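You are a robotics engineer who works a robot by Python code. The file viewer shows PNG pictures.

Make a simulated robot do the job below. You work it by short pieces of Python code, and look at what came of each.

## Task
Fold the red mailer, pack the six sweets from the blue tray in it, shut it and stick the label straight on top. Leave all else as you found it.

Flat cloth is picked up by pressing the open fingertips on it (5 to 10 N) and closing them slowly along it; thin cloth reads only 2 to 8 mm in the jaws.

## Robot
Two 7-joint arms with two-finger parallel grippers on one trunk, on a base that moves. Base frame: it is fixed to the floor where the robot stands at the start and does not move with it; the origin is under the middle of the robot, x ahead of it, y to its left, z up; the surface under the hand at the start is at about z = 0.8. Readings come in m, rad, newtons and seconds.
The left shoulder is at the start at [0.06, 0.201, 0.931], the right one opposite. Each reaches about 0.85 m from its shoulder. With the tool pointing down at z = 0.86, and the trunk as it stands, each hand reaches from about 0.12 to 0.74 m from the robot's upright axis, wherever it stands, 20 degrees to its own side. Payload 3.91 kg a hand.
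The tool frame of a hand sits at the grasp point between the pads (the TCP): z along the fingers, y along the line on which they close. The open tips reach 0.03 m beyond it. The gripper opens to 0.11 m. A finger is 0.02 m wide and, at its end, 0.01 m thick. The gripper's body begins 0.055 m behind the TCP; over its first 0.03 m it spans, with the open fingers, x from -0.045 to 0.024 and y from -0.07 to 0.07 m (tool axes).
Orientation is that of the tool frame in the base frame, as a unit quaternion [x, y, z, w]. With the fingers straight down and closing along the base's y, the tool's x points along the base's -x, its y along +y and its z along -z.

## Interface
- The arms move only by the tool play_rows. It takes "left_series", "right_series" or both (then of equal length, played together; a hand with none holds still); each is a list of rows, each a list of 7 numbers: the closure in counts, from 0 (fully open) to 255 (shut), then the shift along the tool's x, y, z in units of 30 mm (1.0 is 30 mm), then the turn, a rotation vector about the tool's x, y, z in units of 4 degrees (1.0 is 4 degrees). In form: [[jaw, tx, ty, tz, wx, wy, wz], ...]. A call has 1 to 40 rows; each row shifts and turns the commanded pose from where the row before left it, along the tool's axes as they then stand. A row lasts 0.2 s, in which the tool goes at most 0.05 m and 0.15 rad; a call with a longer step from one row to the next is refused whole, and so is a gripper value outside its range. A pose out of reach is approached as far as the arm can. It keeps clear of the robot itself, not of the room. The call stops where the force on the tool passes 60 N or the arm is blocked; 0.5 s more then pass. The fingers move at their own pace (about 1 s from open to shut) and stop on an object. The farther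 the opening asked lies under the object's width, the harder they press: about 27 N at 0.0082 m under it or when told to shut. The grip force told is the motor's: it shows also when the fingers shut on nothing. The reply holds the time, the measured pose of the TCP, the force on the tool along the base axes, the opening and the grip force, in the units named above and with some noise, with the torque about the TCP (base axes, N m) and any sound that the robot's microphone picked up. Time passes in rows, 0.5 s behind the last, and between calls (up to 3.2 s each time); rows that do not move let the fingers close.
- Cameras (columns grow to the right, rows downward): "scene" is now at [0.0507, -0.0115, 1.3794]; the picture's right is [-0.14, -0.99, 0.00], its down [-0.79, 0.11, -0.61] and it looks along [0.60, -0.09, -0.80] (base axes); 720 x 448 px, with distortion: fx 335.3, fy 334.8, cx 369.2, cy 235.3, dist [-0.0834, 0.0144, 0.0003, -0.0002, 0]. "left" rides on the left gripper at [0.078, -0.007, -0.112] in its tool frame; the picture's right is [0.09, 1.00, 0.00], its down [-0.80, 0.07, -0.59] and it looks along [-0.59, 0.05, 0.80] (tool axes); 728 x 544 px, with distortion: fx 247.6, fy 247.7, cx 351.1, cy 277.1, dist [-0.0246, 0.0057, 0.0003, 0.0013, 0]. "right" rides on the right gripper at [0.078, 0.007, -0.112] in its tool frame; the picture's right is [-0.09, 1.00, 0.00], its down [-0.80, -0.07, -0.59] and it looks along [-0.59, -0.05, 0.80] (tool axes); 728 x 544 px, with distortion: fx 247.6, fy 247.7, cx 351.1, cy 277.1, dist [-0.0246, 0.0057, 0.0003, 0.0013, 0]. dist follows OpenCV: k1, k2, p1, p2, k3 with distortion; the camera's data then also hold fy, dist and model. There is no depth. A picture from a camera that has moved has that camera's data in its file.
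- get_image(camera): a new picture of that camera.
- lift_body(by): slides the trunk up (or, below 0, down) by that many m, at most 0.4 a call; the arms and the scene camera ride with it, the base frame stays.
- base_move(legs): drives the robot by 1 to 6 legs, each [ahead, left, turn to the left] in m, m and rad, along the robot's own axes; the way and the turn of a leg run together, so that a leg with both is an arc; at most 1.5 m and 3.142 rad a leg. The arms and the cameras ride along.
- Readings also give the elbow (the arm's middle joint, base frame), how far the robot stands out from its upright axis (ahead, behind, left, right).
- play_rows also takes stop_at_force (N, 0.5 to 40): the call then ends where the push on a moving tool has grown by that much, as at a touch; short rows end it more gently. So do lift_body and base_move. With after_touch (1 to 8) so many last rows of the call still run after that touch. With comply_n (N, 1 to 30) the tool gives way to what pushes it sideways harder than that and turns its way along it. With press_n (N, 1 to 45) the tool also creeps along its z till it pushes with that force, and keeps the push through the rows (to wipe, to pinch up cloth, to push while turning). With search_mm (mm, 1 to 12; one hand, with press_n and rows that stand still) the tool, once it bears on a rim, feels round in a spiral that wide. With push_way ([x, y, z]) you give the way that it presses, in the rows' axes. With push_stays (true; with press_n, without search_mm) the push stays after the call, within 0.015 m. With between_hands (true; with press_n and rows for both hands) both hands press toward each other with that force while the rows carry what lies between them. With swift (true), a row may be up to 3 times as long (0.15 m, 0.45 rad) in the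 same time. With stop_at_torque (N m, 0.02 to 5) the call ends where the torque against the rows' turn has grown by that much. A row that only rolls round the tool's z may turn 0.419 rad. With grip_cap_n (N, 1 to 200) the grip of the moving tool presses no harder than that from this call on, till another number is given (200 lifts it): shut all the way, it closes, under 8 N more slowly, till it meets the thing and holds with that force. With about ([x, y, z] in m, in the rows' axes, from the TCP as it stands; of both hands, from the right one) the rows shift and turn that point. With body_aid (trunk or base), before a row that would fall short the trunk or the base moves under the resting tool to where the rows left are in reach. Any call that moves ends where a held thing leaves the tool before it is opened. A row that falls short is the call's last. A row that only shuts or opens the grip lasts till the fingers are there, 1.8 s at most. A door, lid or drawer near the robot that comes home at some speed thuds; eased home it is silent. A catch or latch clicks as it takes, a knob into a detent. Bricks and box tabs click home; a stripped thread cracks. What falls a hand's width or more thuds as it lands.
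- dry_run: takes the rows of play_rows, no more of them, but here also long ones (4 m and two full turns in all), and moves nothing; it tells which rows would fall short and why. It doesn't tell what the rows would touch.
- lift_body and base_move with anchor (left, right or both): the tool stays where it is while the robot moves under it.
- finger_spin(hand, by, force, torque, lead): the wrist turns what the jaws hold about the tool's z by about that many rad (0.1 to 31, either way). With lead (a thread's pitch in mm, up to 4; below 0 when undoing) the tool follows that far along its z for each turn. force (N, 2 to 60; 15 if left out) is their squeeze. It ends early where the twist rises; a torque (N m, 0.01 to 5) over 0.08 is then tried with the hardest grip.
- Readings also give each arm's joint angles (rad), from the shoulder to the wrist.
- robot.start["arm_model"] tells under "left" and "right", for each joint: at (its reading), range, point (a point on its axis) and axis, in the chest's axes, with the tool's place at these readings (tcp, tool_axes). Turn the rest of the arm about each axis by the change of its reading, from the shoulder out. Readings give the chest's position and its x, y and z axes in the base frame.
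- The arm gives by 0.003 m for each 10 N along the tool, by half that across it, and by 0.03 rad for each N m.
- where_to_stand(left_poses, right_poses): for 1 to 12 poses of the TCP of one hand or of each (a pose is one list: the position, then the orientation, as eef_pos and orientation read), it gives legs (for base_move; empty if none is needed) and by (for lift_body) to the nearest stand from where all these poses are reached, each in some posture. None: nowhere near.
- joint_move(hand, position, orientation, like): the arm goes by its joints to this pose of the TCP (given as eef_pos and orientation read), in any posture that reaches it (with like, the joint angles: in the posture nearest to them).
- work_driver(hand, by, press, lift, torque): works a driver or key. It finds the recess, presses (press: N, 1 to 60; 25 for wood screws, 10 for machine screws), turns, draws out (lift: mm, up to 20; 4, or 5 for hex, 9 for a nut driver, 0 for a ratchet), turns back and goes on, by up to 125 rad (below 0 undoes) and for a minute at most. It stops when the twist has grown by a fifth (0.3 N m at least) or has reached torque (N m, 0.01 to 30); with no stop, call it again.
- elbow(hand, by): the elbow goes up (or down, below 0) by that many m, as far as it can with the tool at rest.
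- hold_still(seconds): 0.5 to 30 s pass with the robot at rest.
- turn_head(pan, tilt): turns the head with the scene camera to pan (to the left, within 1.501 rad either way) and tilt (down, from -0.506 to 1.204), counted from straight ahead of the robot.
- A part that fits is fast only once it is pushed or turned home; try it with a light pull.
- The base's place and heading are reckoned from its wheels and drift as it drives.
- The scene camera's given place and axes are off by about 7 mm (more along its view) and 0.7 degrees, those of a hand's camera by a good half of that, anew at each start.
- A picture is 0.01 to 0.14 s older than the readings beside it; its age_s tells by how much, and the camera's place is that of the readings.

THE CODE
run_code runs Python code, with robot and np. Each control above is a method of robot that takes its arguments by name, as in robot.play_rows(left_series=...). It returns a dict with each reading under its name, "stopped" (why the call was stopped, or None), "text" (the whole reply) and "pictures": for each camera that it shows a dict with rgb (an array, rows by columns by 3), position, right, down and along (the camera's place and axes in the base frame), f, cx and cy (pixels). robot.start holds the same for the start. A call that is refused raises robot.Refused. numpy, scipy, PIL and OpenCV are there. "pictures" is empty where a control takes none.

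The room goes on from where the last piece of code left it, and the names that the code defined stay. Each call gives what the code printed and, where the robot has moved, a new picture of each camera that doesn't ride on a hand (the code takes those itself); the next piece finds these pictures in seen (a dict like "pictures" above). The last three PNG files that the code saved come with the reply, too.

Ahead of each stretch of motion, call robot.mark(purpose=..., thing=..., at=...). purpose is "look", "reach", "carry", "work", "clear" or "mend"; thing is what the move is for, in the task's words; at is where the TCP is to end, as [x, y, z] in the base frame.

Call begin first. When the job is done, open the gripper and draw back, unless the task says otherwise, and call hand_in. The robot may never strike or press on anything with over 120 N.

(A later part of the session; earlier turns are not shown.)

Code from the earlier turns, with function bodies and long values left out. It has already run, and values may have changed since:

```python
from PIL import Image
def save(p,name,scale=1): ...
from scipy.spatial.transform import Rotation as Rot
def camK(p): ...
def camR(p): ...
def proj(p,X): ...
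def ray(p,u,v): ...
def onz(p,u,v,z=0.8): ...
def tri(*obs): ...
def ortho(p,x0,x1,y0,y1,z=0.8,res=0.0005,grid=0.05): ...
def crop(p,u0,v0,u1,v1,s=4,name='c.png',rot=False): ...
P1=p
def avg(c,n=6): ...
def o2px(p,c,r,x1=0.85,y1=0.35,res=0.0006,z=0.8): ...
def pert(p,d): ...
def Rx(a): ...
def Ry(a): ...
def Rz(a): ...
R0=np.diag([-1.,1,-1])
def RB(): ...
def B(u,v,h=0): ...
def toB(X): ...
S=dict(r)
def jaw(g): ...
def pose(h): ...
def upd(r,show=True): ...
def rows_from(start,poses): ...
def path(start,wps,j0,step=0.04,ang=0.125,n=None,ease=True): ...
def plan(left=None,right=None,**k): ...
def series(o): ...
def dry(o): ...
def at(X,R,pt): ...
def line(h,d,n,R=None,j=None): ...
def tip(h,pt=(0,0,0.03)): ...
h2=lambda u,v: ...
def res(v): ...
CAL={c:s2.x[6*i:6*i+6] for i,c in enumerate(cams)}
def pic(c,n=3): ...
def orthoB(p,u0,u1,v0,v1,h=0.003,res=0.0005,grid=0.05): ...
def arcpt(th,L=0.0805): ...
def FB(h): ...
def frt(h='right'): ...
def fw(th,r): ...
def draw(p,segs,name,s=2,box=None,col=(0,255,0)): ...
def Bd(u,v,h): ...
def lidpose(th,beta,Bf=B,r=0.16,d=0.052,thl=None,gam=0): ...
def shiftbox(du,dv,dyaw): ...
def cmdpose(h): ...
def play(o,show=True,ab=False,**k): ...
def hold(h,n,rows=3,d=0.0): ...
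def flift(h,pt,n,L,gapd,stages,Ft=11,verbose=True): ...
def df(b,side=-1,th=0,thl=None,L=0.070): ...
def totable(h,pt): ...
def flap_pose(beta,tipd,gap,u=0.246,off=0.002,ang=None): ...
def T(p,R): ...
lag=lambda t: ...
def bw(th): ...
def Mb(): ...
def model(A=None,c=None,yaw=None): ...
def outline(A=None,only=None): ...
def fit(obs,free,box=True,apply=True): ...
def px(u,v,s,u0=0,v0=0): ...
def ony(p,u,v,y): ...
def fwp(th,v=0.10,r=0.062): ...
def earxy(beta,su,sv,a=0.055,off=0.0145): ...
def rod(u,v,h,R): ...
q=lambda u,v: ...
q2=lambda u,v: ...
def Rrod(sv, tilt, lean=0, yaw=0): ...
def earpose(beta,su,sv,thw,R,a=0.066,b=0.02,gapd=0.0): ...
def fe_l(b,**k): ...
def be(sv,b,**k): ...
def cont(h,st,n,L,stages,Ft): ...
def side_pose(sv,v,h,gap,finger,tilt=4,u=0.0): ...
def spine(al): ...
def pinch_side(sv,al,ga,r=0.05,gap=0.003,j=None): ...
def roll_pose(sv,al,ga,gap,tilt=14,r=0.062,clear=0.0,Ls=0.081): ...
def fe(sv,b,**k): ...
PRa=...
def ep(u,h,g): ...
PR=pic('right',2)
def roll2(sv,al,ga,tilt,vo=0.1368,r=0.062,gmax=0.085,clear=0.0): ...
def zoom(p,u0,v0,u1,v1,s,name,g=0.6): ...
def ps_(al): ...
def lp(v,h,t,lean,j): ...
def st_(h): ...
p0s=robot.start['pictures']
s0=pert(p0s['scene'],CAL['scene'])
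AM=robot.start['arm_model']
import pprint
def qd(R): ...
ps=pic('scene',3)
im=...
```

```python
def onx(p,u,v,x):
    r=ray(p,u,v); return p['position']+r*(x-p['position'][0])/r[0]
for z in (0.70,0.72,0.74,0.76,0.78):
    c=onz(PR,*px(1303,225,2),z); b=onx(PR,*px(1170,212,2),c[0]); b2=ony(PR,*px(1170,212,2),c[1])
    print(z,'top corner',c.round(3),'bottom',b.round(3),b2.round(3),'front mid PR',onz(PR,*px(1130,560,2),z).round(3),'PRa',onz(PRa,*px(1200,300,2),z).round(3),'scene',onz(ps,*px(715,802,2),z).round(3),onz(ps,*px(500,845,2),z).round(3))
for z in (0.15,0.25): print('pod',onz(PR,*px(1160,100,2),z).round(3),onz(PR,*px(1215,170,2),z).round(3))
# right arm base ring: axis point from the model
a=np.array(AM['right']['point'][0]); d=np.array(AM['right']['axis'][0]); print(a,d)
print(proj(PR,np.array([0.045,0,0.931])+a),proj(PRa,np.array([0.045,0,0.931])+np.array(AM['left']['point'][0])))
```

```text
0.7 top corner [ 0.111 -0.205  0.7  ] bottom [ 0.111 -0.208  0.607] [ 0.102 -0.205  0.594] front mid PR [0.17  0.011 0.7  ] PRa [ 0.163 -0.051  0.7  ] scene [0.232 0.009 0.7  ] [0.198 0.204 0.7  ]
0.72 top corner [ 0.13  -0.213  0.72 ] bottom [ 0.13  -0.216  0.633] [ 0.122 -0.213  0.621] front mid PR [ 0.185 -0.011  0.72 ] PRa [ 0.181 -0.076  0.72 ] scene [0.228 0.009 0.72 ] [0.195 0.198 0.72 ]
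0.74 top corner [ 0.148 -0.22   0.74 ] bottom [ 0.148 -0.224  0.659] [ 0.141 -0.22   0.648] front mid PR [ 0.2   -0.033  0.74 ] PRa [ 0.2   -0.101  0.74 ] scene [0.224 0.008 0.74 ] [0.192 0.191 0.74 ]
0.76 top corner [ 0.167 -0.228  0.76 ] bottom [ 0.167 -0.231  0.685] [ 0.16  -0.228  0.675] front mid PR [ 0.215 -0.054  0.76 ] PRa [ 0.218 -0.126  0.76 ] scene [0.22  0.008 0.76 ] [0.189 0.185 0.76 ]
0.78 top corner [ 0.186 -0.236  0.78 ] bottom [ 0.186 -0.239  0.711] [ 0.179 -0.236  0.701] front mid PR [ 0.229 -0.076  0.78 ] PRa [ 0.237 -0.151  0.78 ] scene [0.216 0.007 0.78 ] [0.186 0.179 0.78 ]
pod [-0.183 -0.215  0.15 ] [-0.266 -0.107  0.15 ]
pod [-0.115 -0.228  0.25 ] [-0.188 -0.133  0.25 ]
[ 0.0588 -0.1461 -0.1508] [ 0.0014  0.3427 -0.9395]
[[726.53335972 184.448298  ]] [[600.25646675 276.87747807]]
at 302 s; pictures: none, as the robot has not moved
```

```python
pL,RL=pose('left'); pR,RR=pose('right')
Rv=RB()@R0
wl=[(pL+[0,0,0.004],RL,jaw(0.03)),(B(-0.012,0.130,0.10),RB()@Ry(-10)@R0,jaw(0.04)),(B(-0.02,0.125,0.145),Rv,jaw(0.06))]
wr=[(pR+[0,0,0.016],RR,jaw(0.03)),(B(-0.02,-0.130,0.105),RB()@Ry(-10)@R0,jaw(0.04)),(B(-0.035,-0.135,0.15),Rv,jaw(0.06))]
o={}
for h,w in (('left',wl),('right',wr)):
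    p,R=pose(h); first=[(p+(w[0][0]-p)*s,R,w[0][2]) for s in (0.4,0.8,1)]
    o[h]=first+path(first[-1][:2],w[1:],w[0][2],n=6)
robot.mark(purpose='clear',thing='mailer',at=list(wl[-1][0]))
play(o,grip_cap_n=200)
pl=pic('left',3); pr=pic('right',3); ps=pic('scene',3)
save(pl,'a.png',1.6); save(pr,'b.png',1.6); draw(ps,outline(None,['f','b','sl','sr','il','ir','lid']),'c.png',4,(300,60,580,340))
```

```text
t 305.7 stopped: None
  left p [0.4769 0.0055 0.9435] box [-0.0197  0.1257  0.1435] z [ 0.014  0.002 -1.   ] y [0.003 1.    0.002] F [-0.6, 0.2, 0.7] T [0.0, 0.0, -0.03] gap 0.0601 0.0
  right p [ 0.3881 -0.2429  0.9353] box [-0.037  -0.1375  0.1353] z [ 0.039 -0.003 -0.999] y [-0.003  1.    -0.003] F [0.5, 0.3, -0.7] T [0.01, -0.01, 0.0] gap 0.0601 0.0
  >> left joints allow a turn about the tool's z of: [3.84, -3.665]
  >> right joints allow a turn about the tool's z of: [3.84, -3.491]
at 306 s; pictures: scene, a.png, b.png, c.png
```

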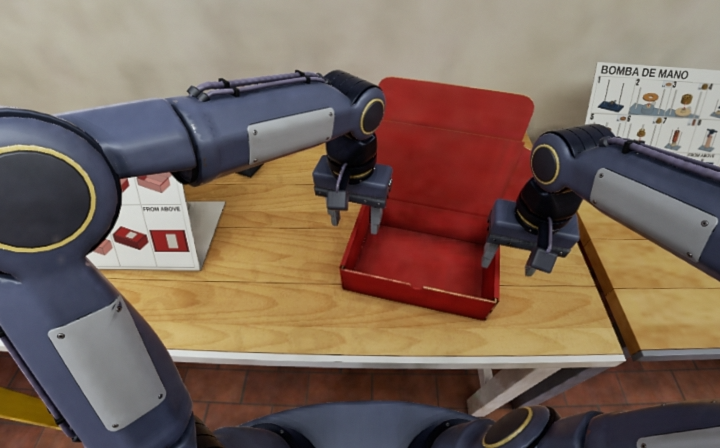

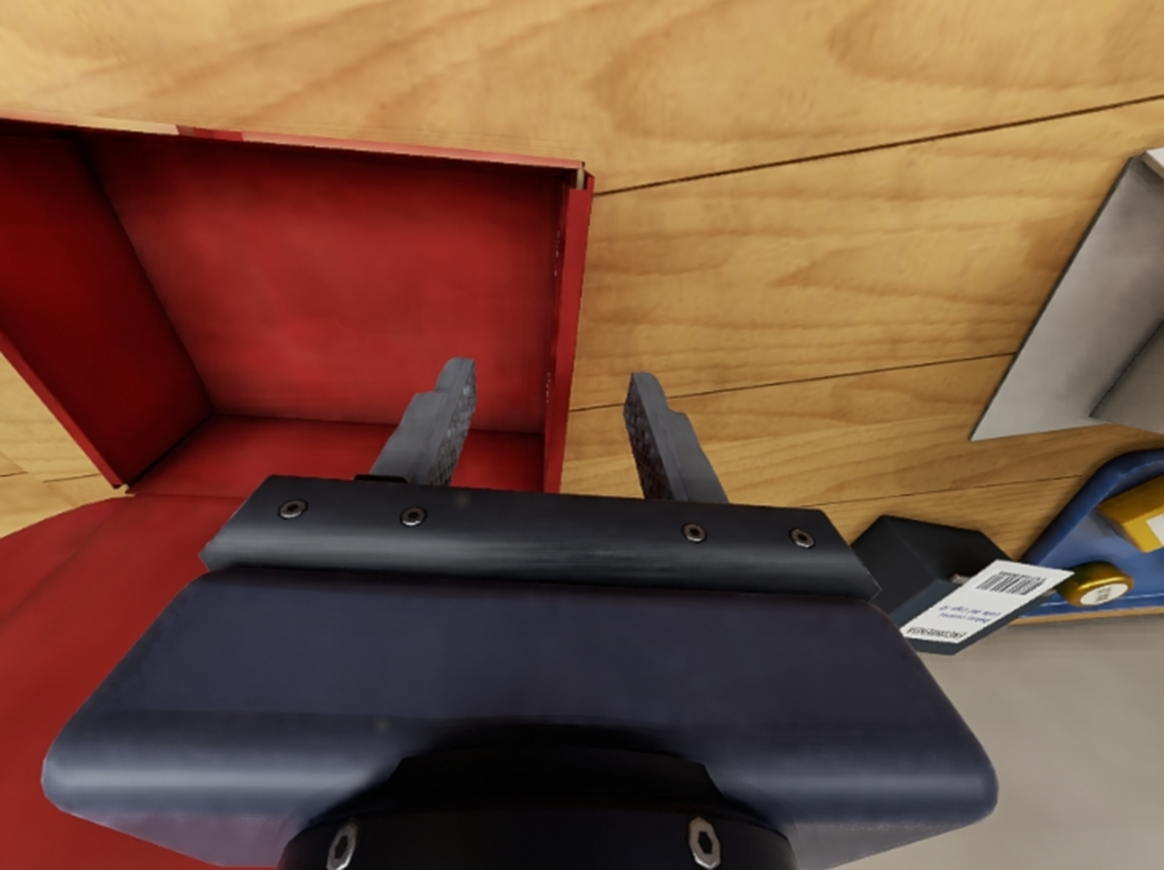

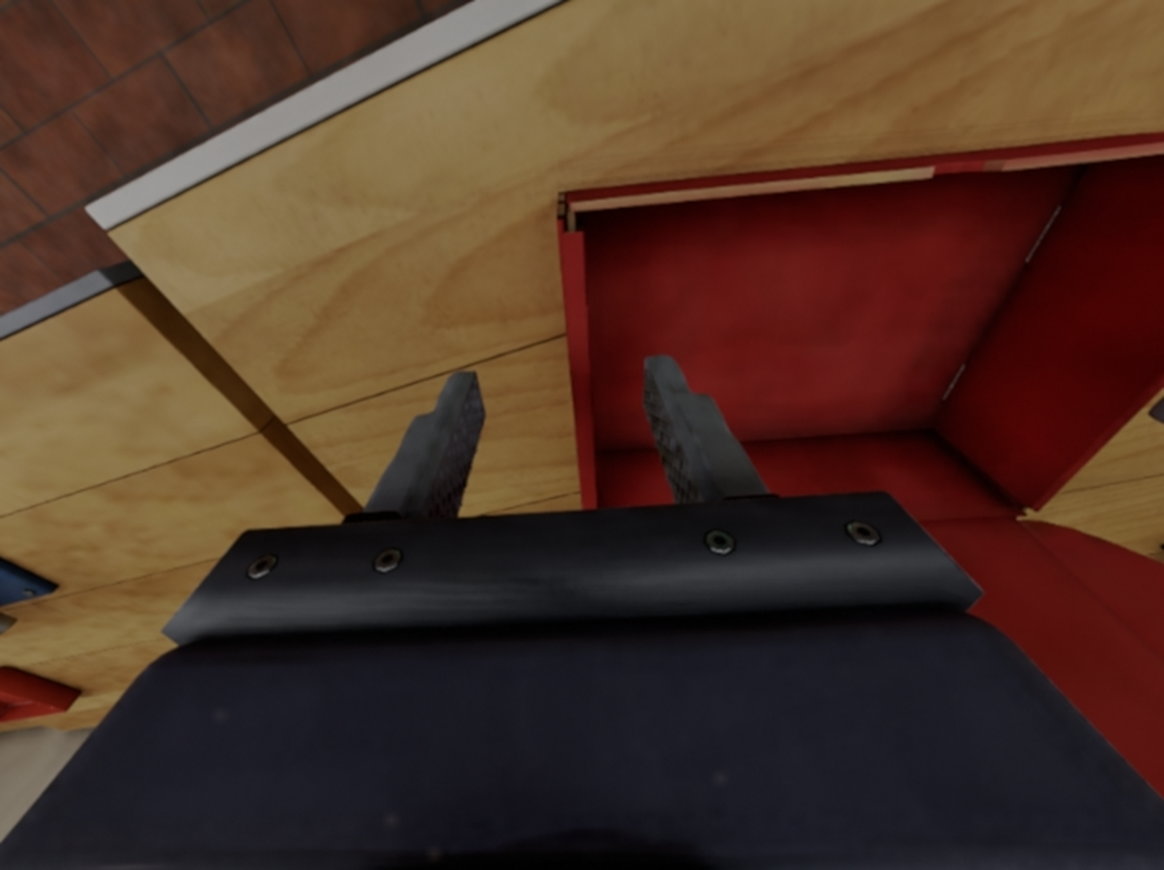

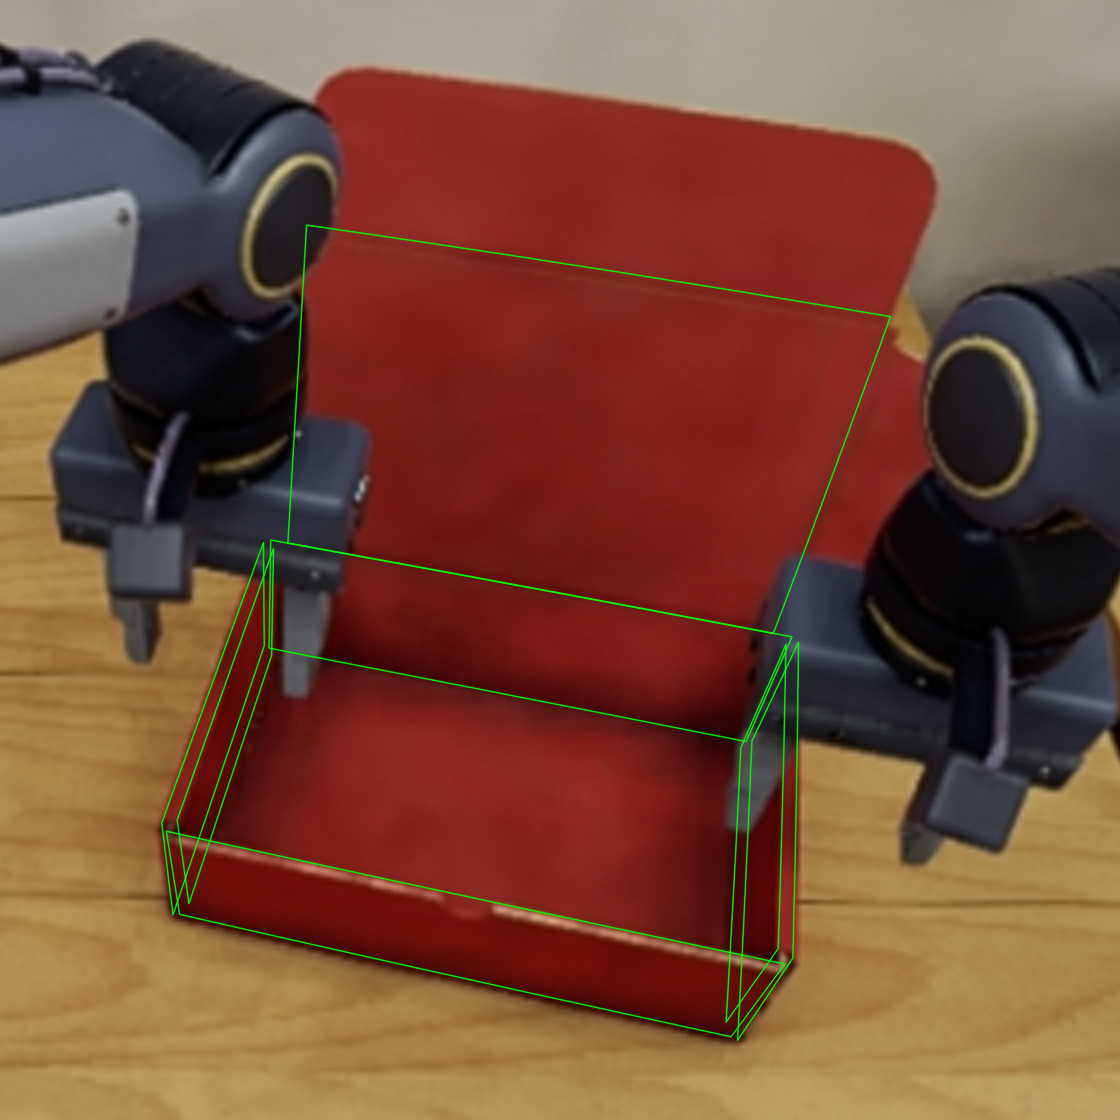

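```python
zoom(pl,340,90,390,130,14,'a.png'); 
rows=[(B(u,v,h),Rv,j) for u,v,h,j in [(-0.016,0.1265,0.138,jaw(0.04)),(-0.009,0.1275,0.130,jaw(0.02)),(-0.003,0.1285,0.122,250),(0,0.1285,0.116,250),(0,0.1285,0.111,250),(0,0.1285,0.106,250),(0,0.1285,0.102,250),(0,0.1285,0.099,250),(0,0.1285,0.099,250)]]
robot.mark(purpose='work',thing='left inner wall of the mailer',at=list(B(0,0.1285,0.112)))
play({'left':rows}); print(tip('left').round(4),FB('left').round(1))
pr2=pic('right',4); zoom(pr2,570,110,690,270,6,'b.png'); zoom(pr,570,110,690,270,6,'c.png')
```

```text
t 307.6 stopped: None
  left p [4.95e-01 2.00e-04 9.14e-01] box [-0.0009  0.1255  0.114 ] z [ 0.006 -0.003 -1.   ] y [-0.003  1.    -0.003] F [-2.8, 0.6, 34.6] T [0.1, 0.13, 0.08] gap 0.0024 0.1
  right p [ 0.3863 -0.2424  0.9351] box [-0.0389 -0.1376  0.1351] z [ 0.045 -0.002 -0.999] y [-0.001  1.    -0.002] F [0.3, 0.4, -0.1] T [0.0, 0.01, -0.03] gap 0.0601 0.0
  >> left joints allow a turn about the tool's z of: [3.84, -3.491]
[-0.0007  0.1255  0.084 ] [-2.9 -0.2 34.6]
at 308 s; pictures: scene, a.png, b.png, c.png
```

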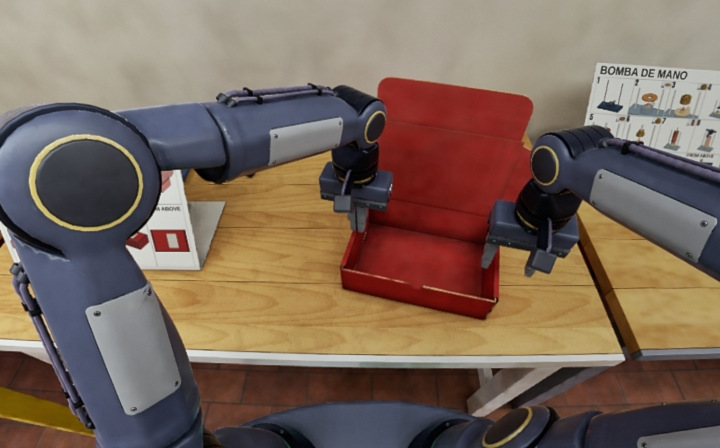

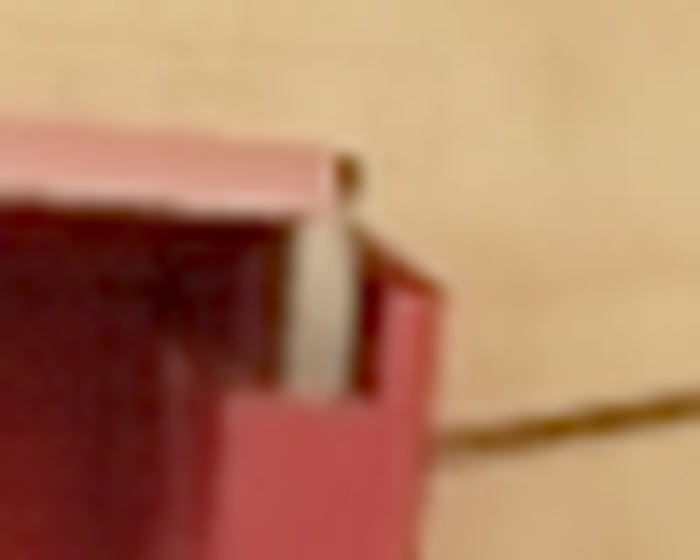

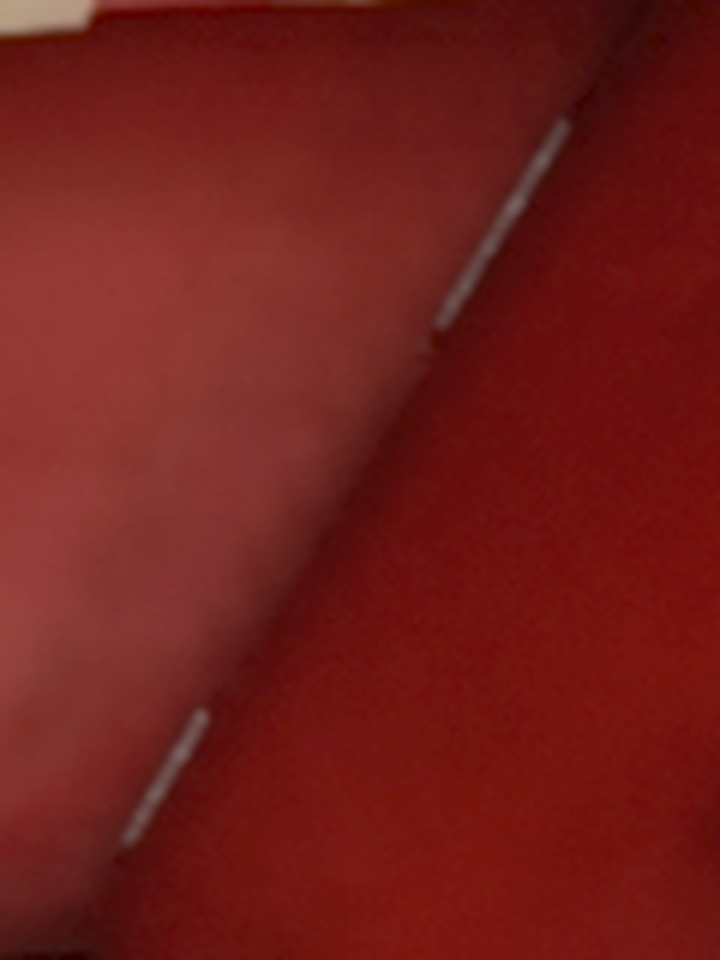

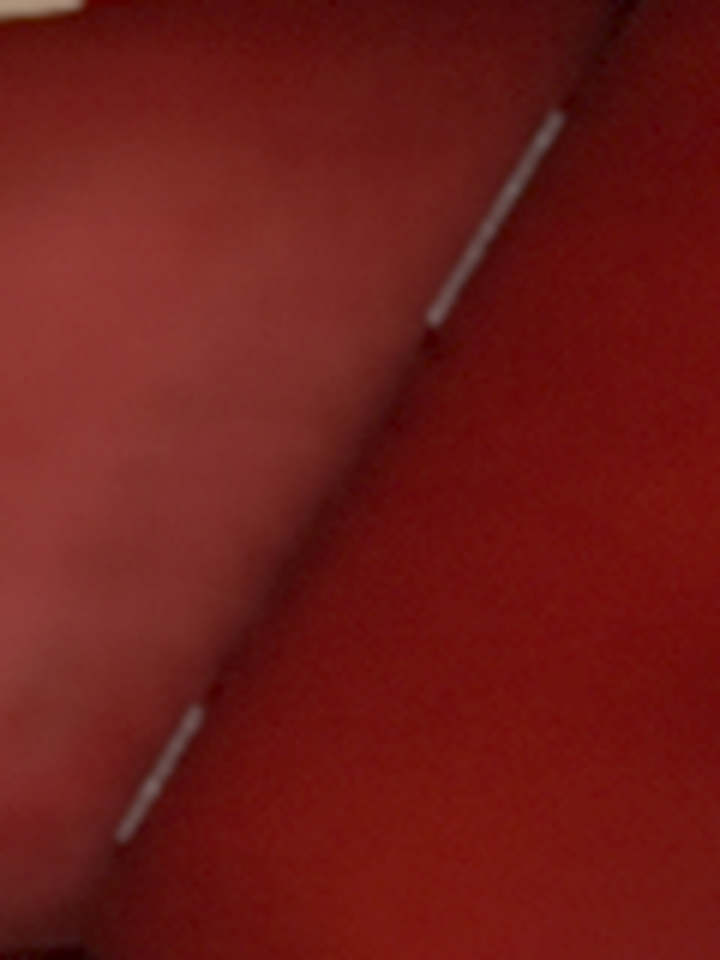

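```python
pl2=pic('left',6); save(pl2,'a.png',2)
zoom(pl,40,70,160,280,5,'b.png',0.45)
zoom(pl2,330,40,400,110,14,'c.png',0.6)
```

```text
at 308 s; pictures: a.png, b.png, c.png
```

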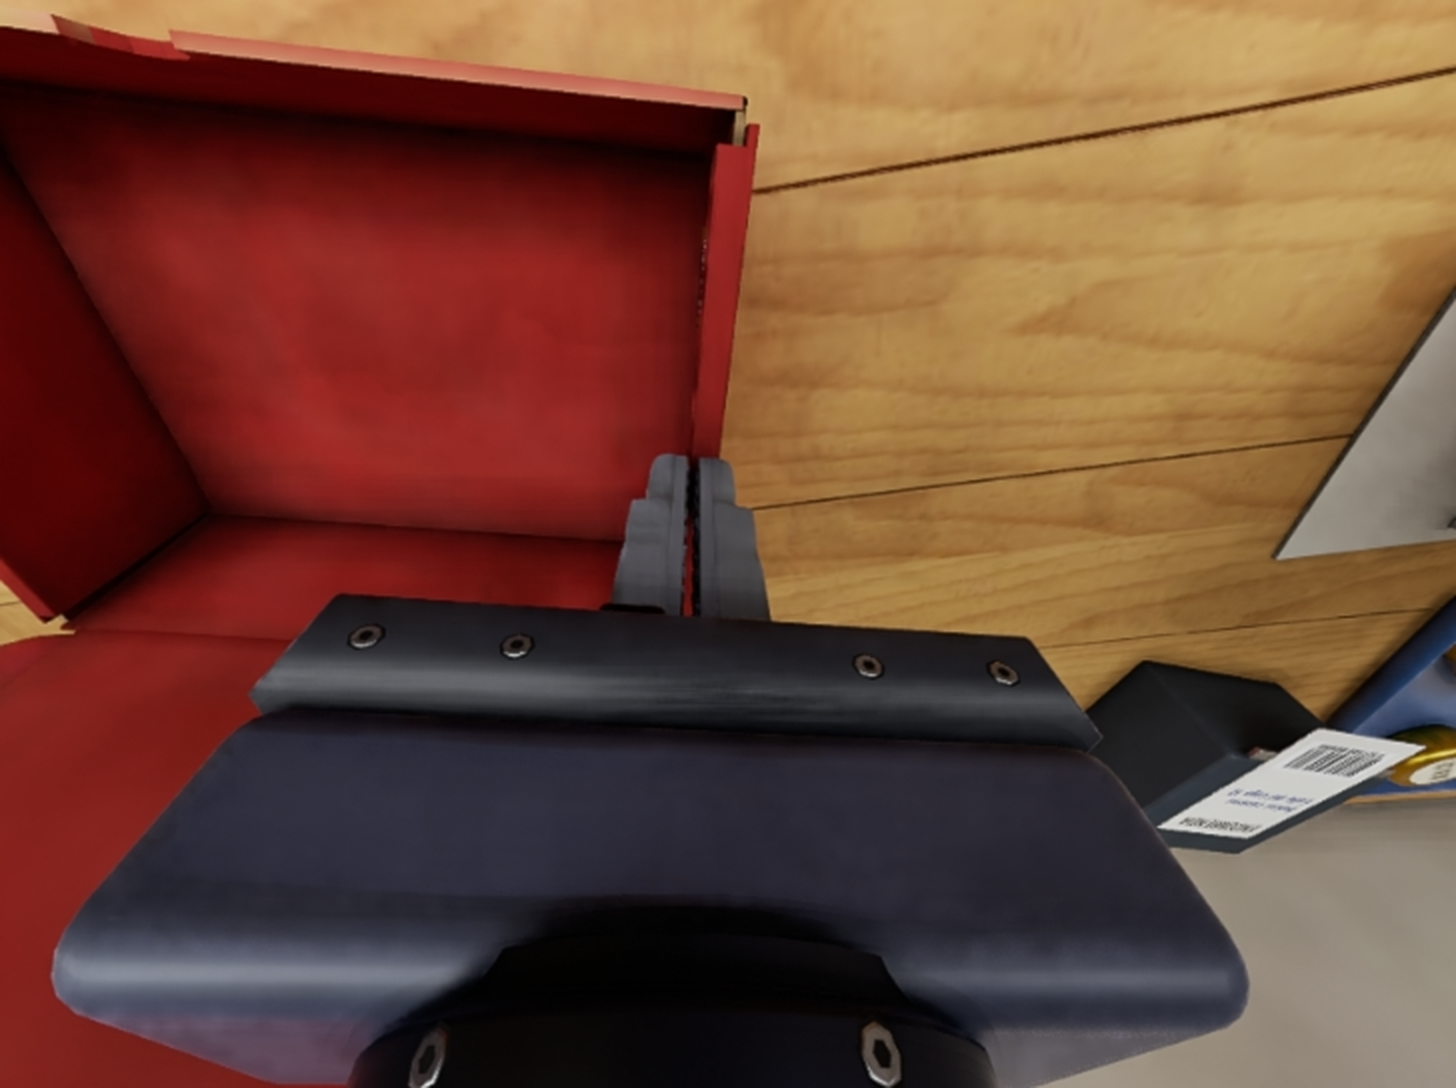

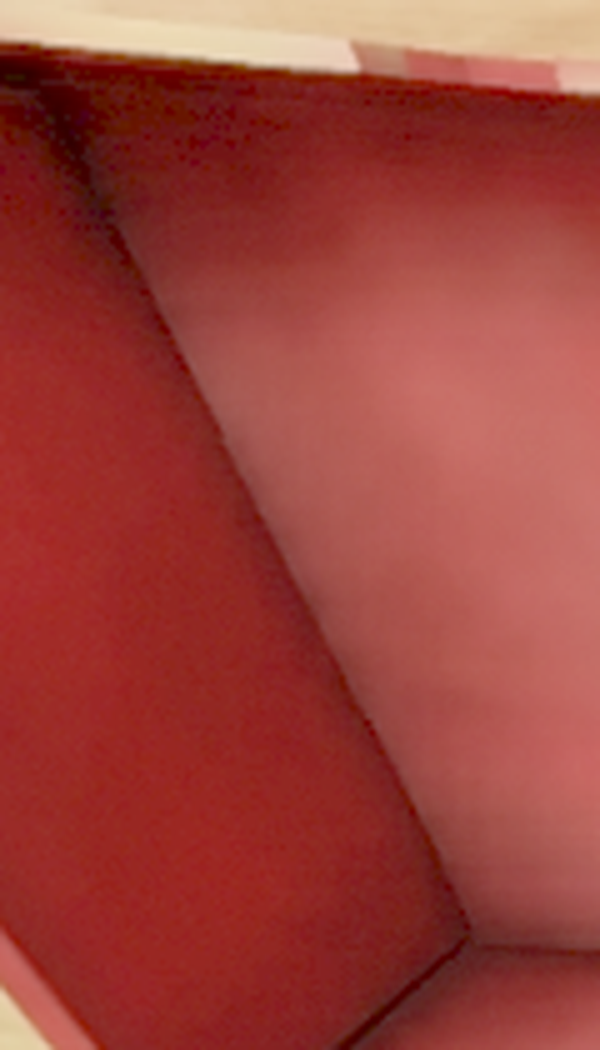

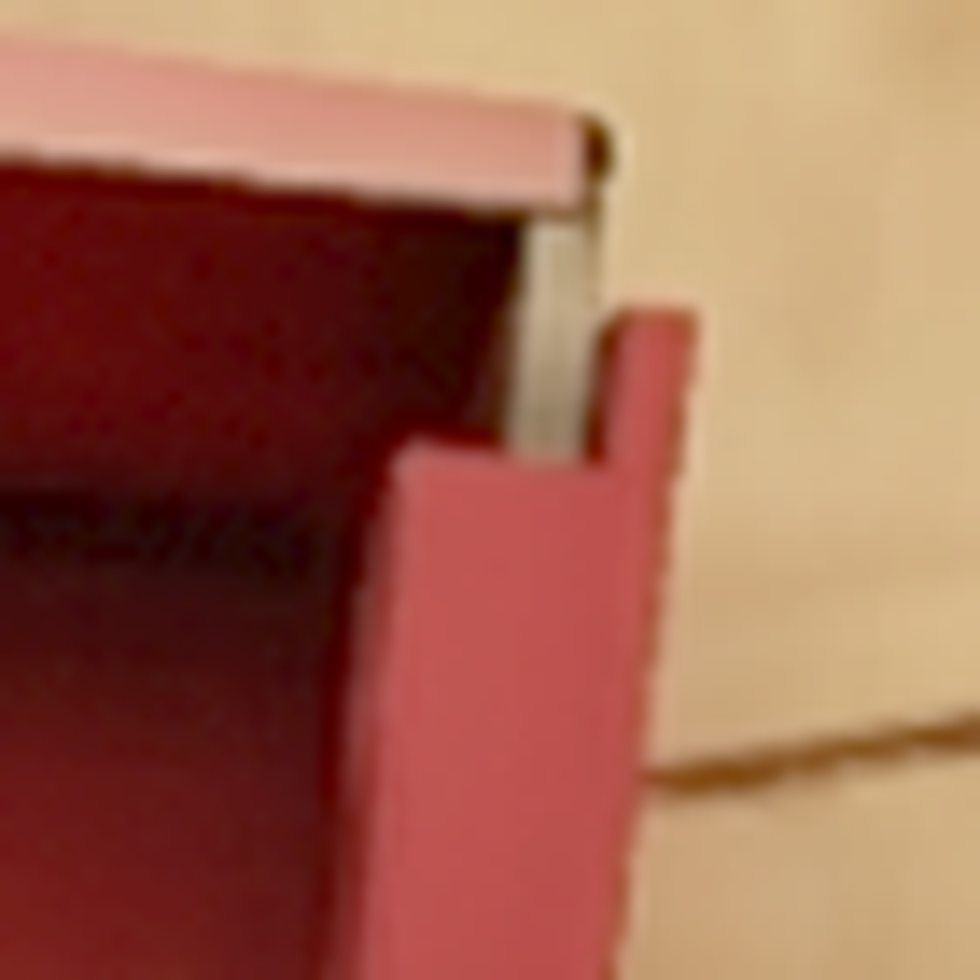

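```python
def leg(x,y,th):
    x0,y0,t0=S['robot x, y, heading']; d=Rz(-np.degrees(t0))[:2,:2]@[x-x0,y-y0]; a=th-t0
    if abs(a)<1e-3: return [float(d[0]),float(d[1]),0.0]
    s,c=np.sin(a)/a,(1-np.cos(a))/a
    v=np.linalg.solve([[s,-c],[c,s]],d); return [float(v[0]),float(v[1]),float(a)]
PLbox,PRbox,PSbox=pl,pr,ps
p,R=pose('left')
robot.mark(purpose='clear',thing='mailer',at=list(p+[0,0,0.03]))
play({'left':[(p+[0,0,z],R,jaw(g)) for z,g in ((0.012,0.02),(0.028,0.04),(0.04,0.06))]},show=False)
robot.mark(purpose='reach',thing='sweets in the blue tray',at=[0.78,0.55,1.12])
upd(robot.lift_body(by=0.2)); print(S['trunk travel left (down, up)'],S['chest position'])
PLhi=pic('left',3); PRhi=pic('right',2); PShi=pic('scene',3)
save(PLhi,'a.png',2); save(PShi,'b.png',2); save(PRhi,'c.png',1.5)
```

```text
t 311.7 stopped: None
  left p [0.4972 0.0042 1.1384] box [2.000e-04 1.300e-01 3.384e-01] z [-0.006 -0.003 -1.   ] y [-0.005  1.    -0.003] F [0.4, 1.3, -0.7] T [0.06, -0.03, 0.01] gap 0.06 0.0
  right p [ 0.3886 -0.2444  1.1364] box [-0.0362 -0.1388  0.3364] z [ 0.042 -0.    -0.999] y [-0.001  1.    -0.   ] F [0.6, -0.4, 0.3] T [-0.01, 0.01, 0.0] gap 0.0601 0.1
[-0.575, 0.015] [0.0445, -0.0016, 1.1285]
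at 312 s; pictures: scene, a.png, b.png, c.png
```

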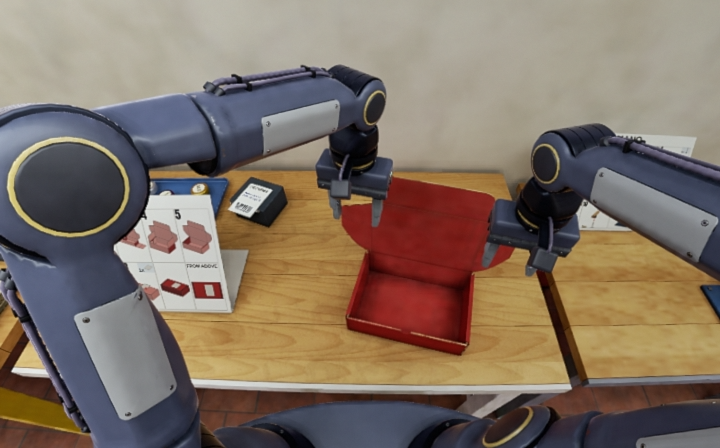

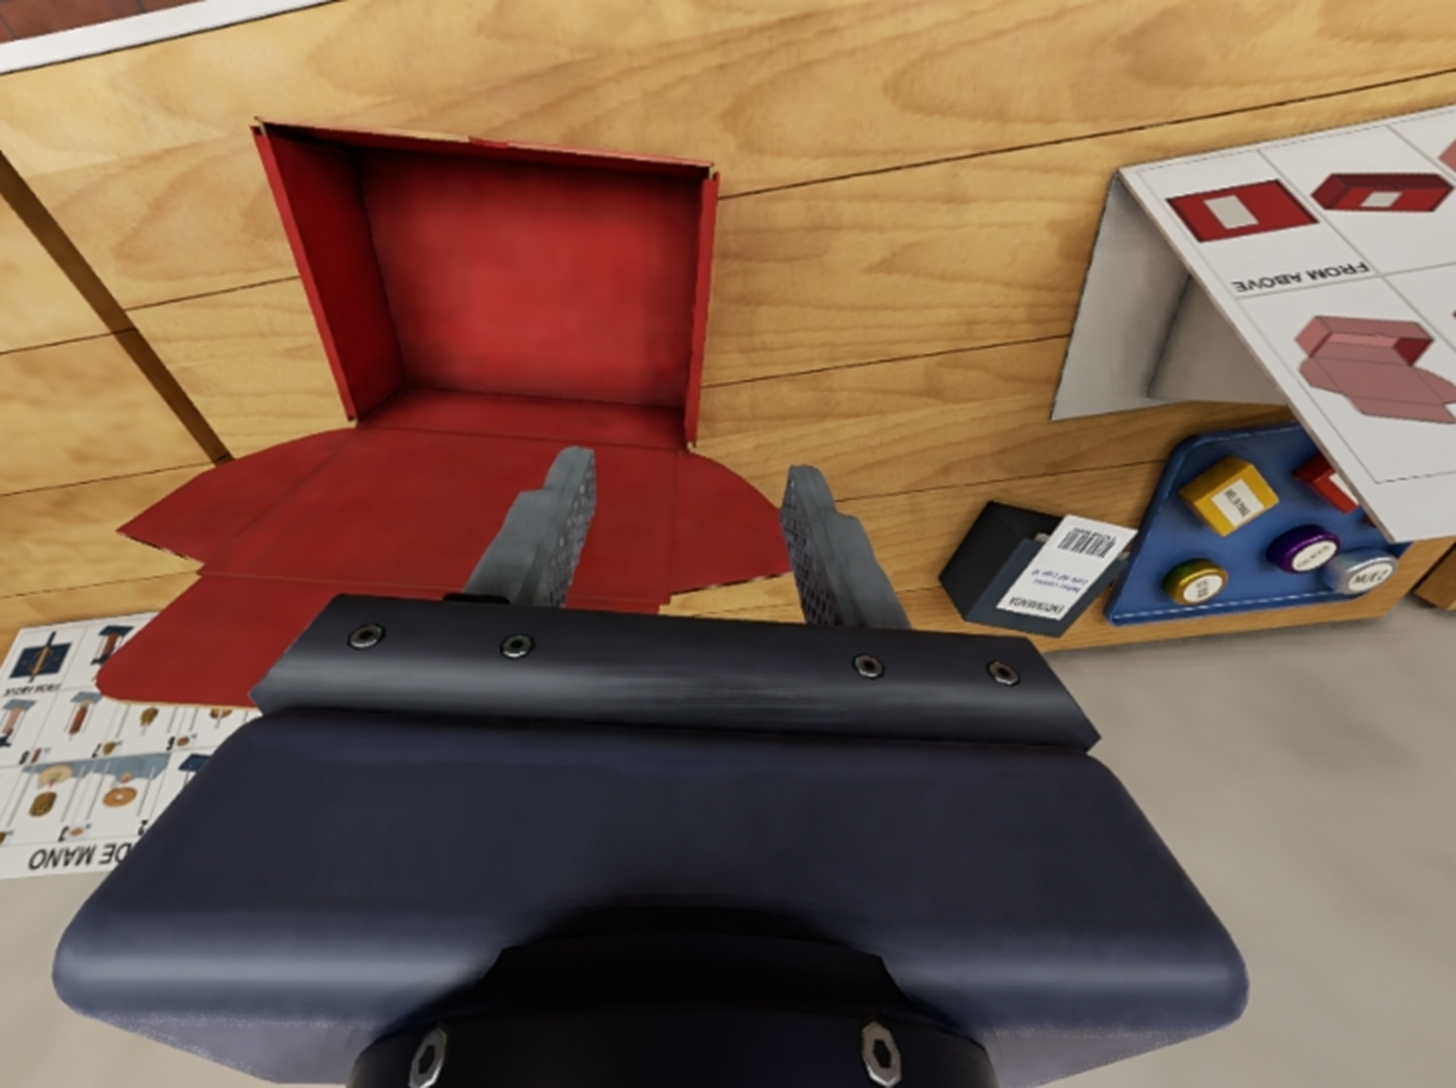

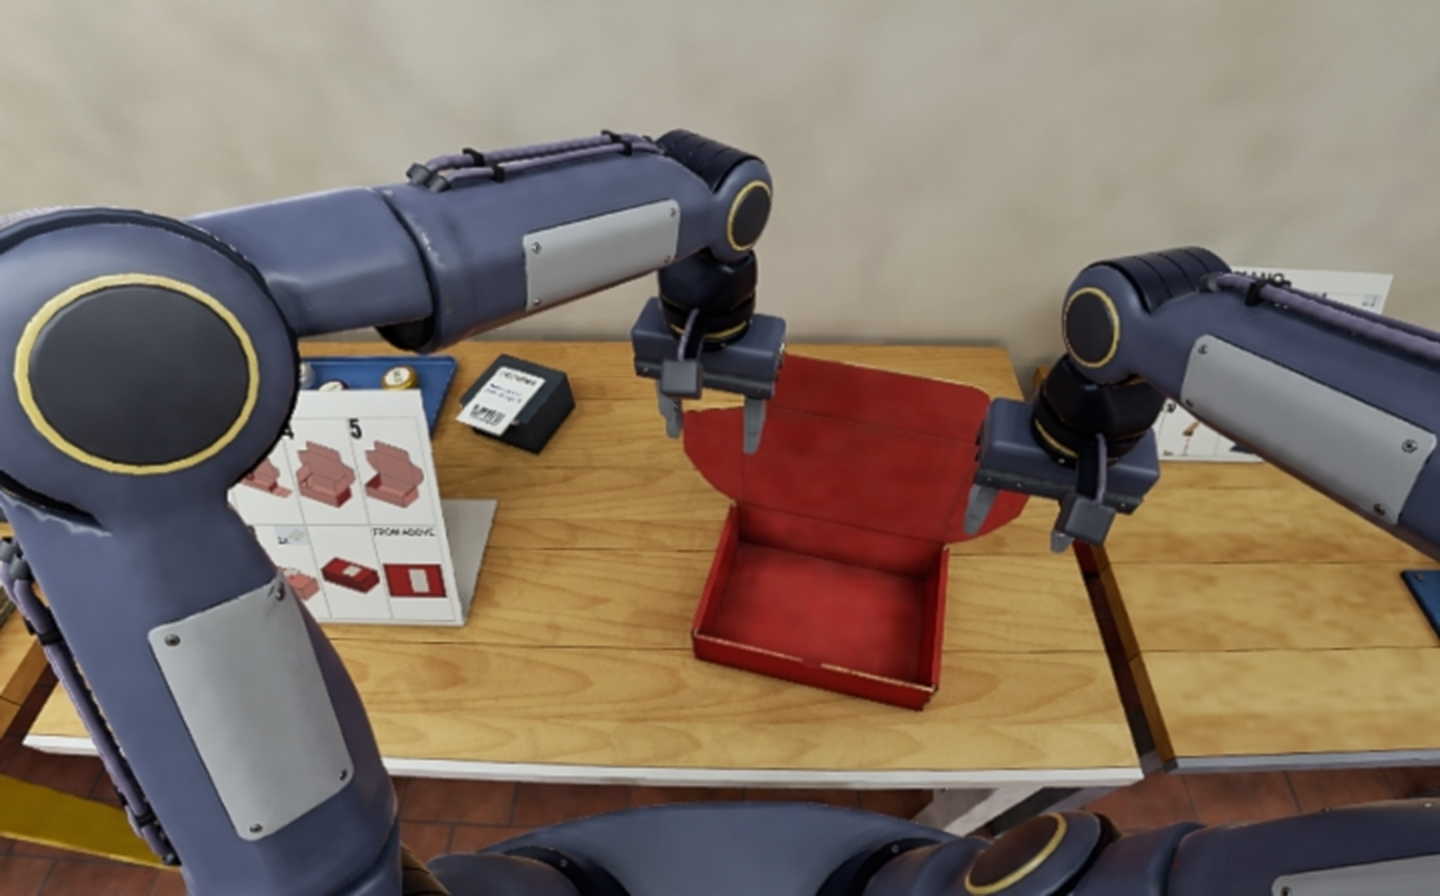

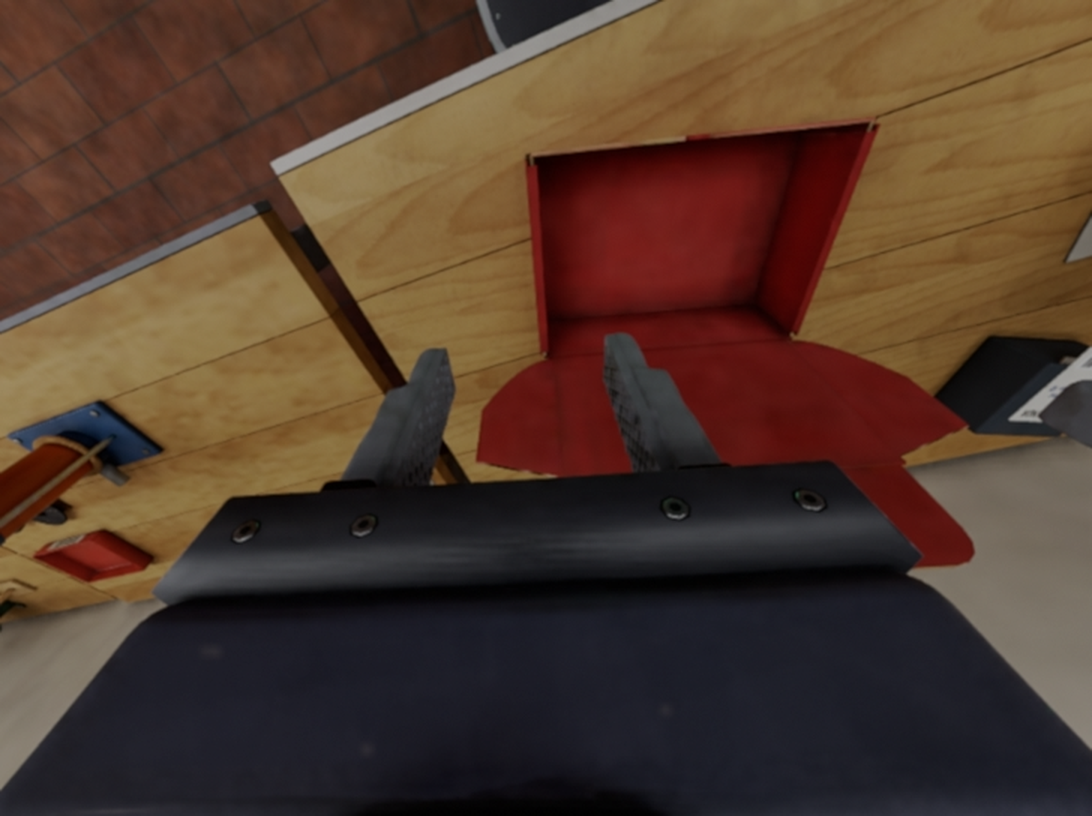

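```python
zoom(PLhi,460,190,728,330,5,'a.png',0.8); zoom(PShi,140,160,300,240,8,'b.png',0.8); zoom(PLbox,520,270,728,420,6,'c.png',0.8)
for nm,uv in dict(yellow=(1237,503),gold=(1206,587),purple=(1316,556),nuez=(1372,577),red=(1335,488),orange=(1380,520)).items():
    print(nm,onz(PLhi,*px(*uv,2),0.835).round(3))
print(tri((PLhi,*px(1206,587,2)),(PShi,*px(399,376,2))))
print(tri((PLhi,*px(1316,556,2)),(PShi,*px(331,388,2))))
```

```text
yellow [0.756 0.487 0.835]
gold [0.867 0.501 0.835]
purple [0.842 0.599 0.835]
nuez [0.885 0.675 0.835]
red [0.755 0.574 0.835]
orange [0.804 0.639 0.835]
(array([0.87802089, 0.50991556, 0.82952153]), [array([0.5, 1.6]), array([0.1, 1.1])])
(array([0.85914271, 0.61838266, 0.82473872]), [array([0.9, 2. ]), array([0.2, 1.4])])
at 312 s; pictures: a.png, b.png, c.png
```

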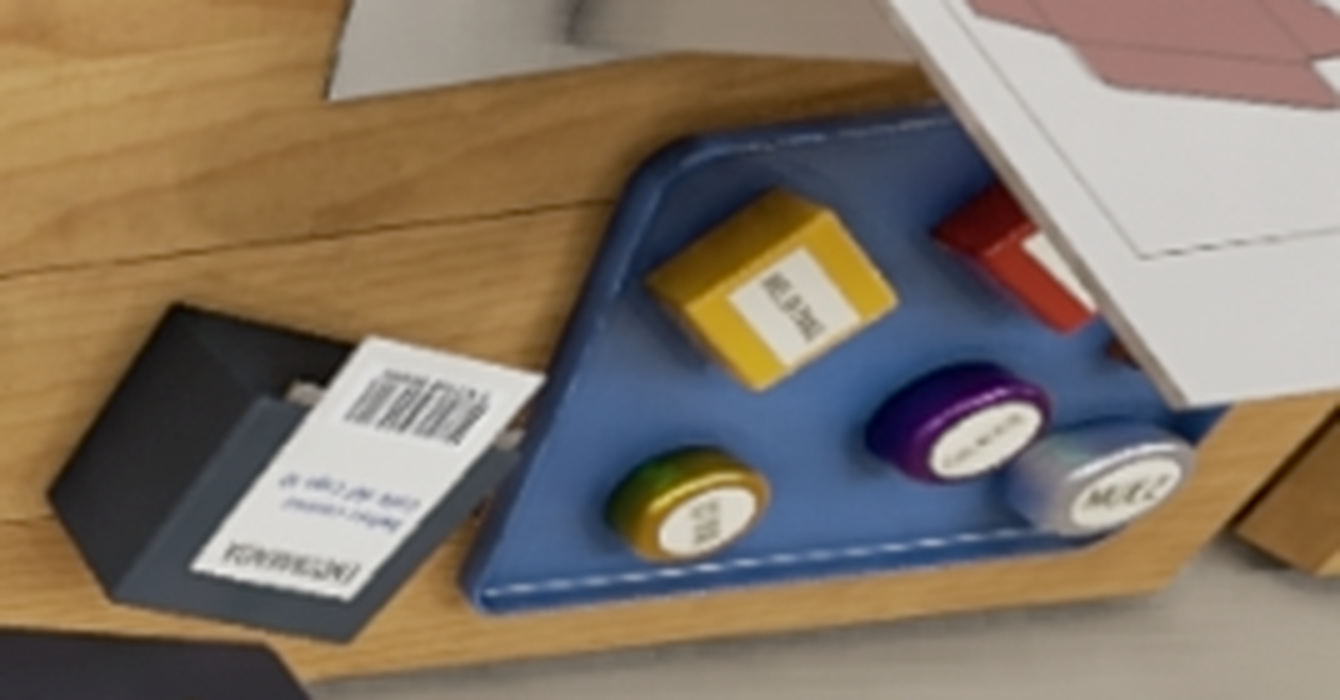

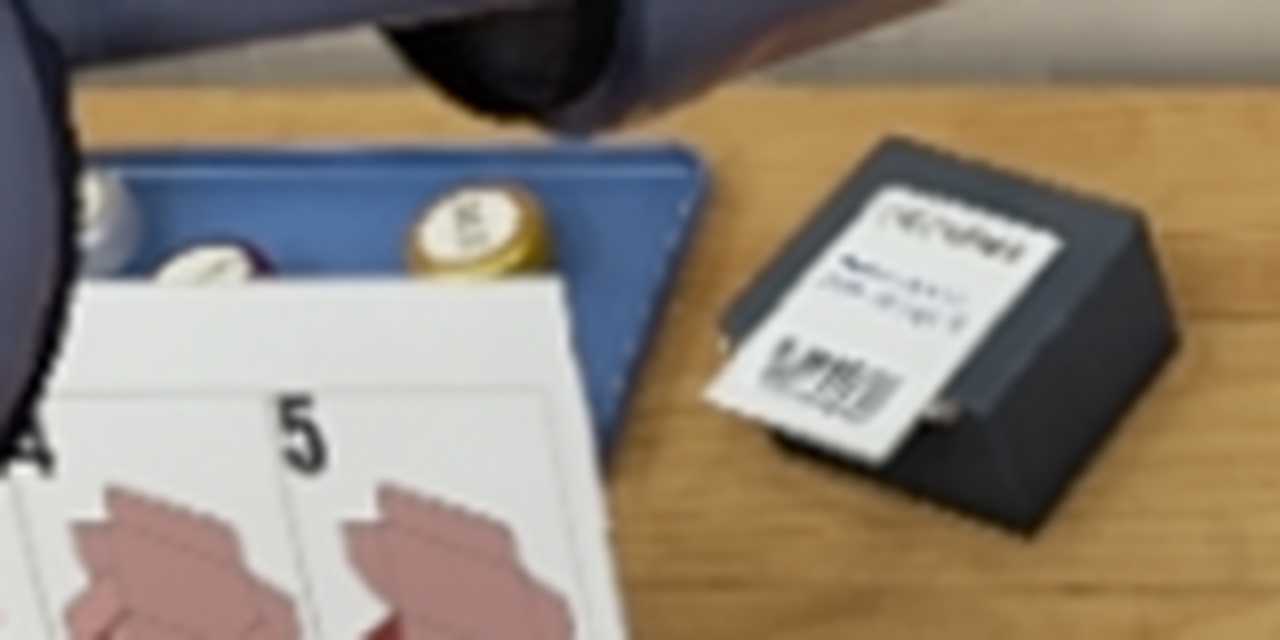

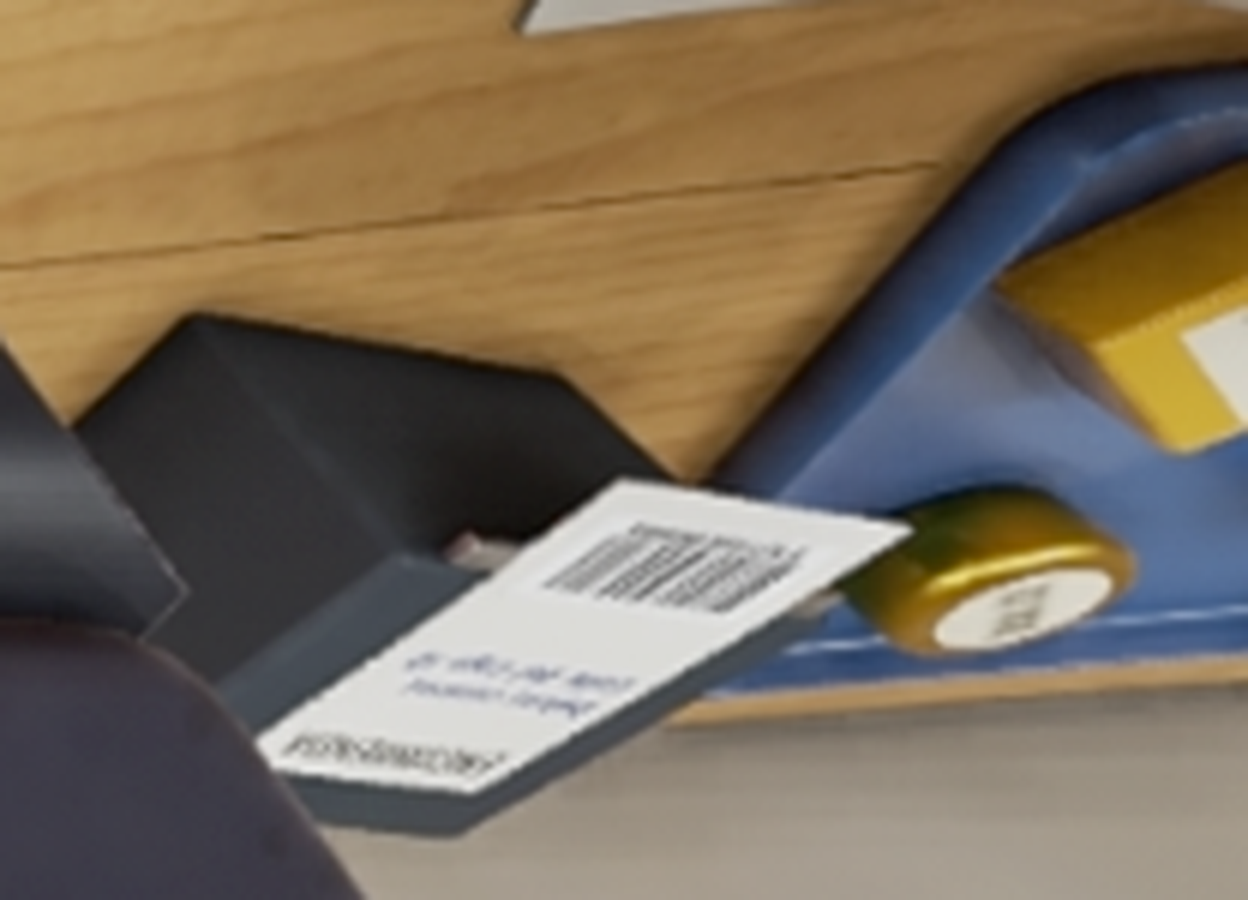

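```python
LB=[]
for a,b,c in [((370,337),(882,464),(620,479)),((545,376),(704,396),(912,525)),((348,602),(882,186),(476,794)),((191,570),(1064,243),None)]:
    obs=[(PLhi,*px(*a,5,460,190)),(PShi,*px(*b,8,140,160))]+([(PLbox,*px(*c,6,520,270))] if c else [])
    X,res=tri(*obs); LB.append(X); print(X.round(4),res)
LB=np.array(LB); print([np.linalg.norm(LB[i]-LB[(i+1)%4]).round(4) for i in range(4)])
lg=leg(0.095,0.37,-1.047); print(lg)
robot.mark(purpose='reach',thing='sweets in the blue tray',at=[0.78,0.55,1.12])
r=upd(robot.base_move(legs=[lg])); print(S['robot x, y, heading'],S['stands out'],S['chest position'])
```

```text
[0.7139 0.3021 0.8693] [array([0.6, 0.1]), array([0.1, 0.2]), array([-0.7,  0.1])]
[0.7463 0.3728 0.8686] [array([1. , 0.7]), array([0.1, 0.8]), array([-1. ,  0.5])]
[0.8557 0.3286 0.8677] [array([1.7, 0.5]), array([0.6, 0.3]), array([-1.1, -0.5])]
[0.8221 0.2553 0.8679] [array([0.1, 0.3]), array([0. , 0.2])]
[np.float64(0.0778), np.float64(0.118), np.float64(0.0806), np.float64(0.1179)]
[-0.1479778544752337, 0.3604944718706232, -1.046]
t 314.6 stopped: None
  left p [ 0.3217 -0.0227  1.1386] box [-0.1613  0.056   0.3386] z [-0.005  0.004 -1.   ] y [ 0.866  0.499 -0.002] F [-0.1, -0.5, 0.1] T [0.01, -0.01, -0.02] gap 0.06 0.0
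  right p [ 0.0551 -0.0503  1.1358] box [-0.4101 -0.0436  0.3358] z [ 0.017 -0.037 -0.999] y [ 0.869  0.496 -0.004] F [-0.9, 0.3, -0.7] T [-0.02, -0.01, 0.0] gap 0.0601 0.1
[0.0933, 0.3685, -1.051] [0.507, 0.287, 0.298, 0.37] [0.0946, 0.3691, 1.1297]
at 315 s; pictures: scene
```

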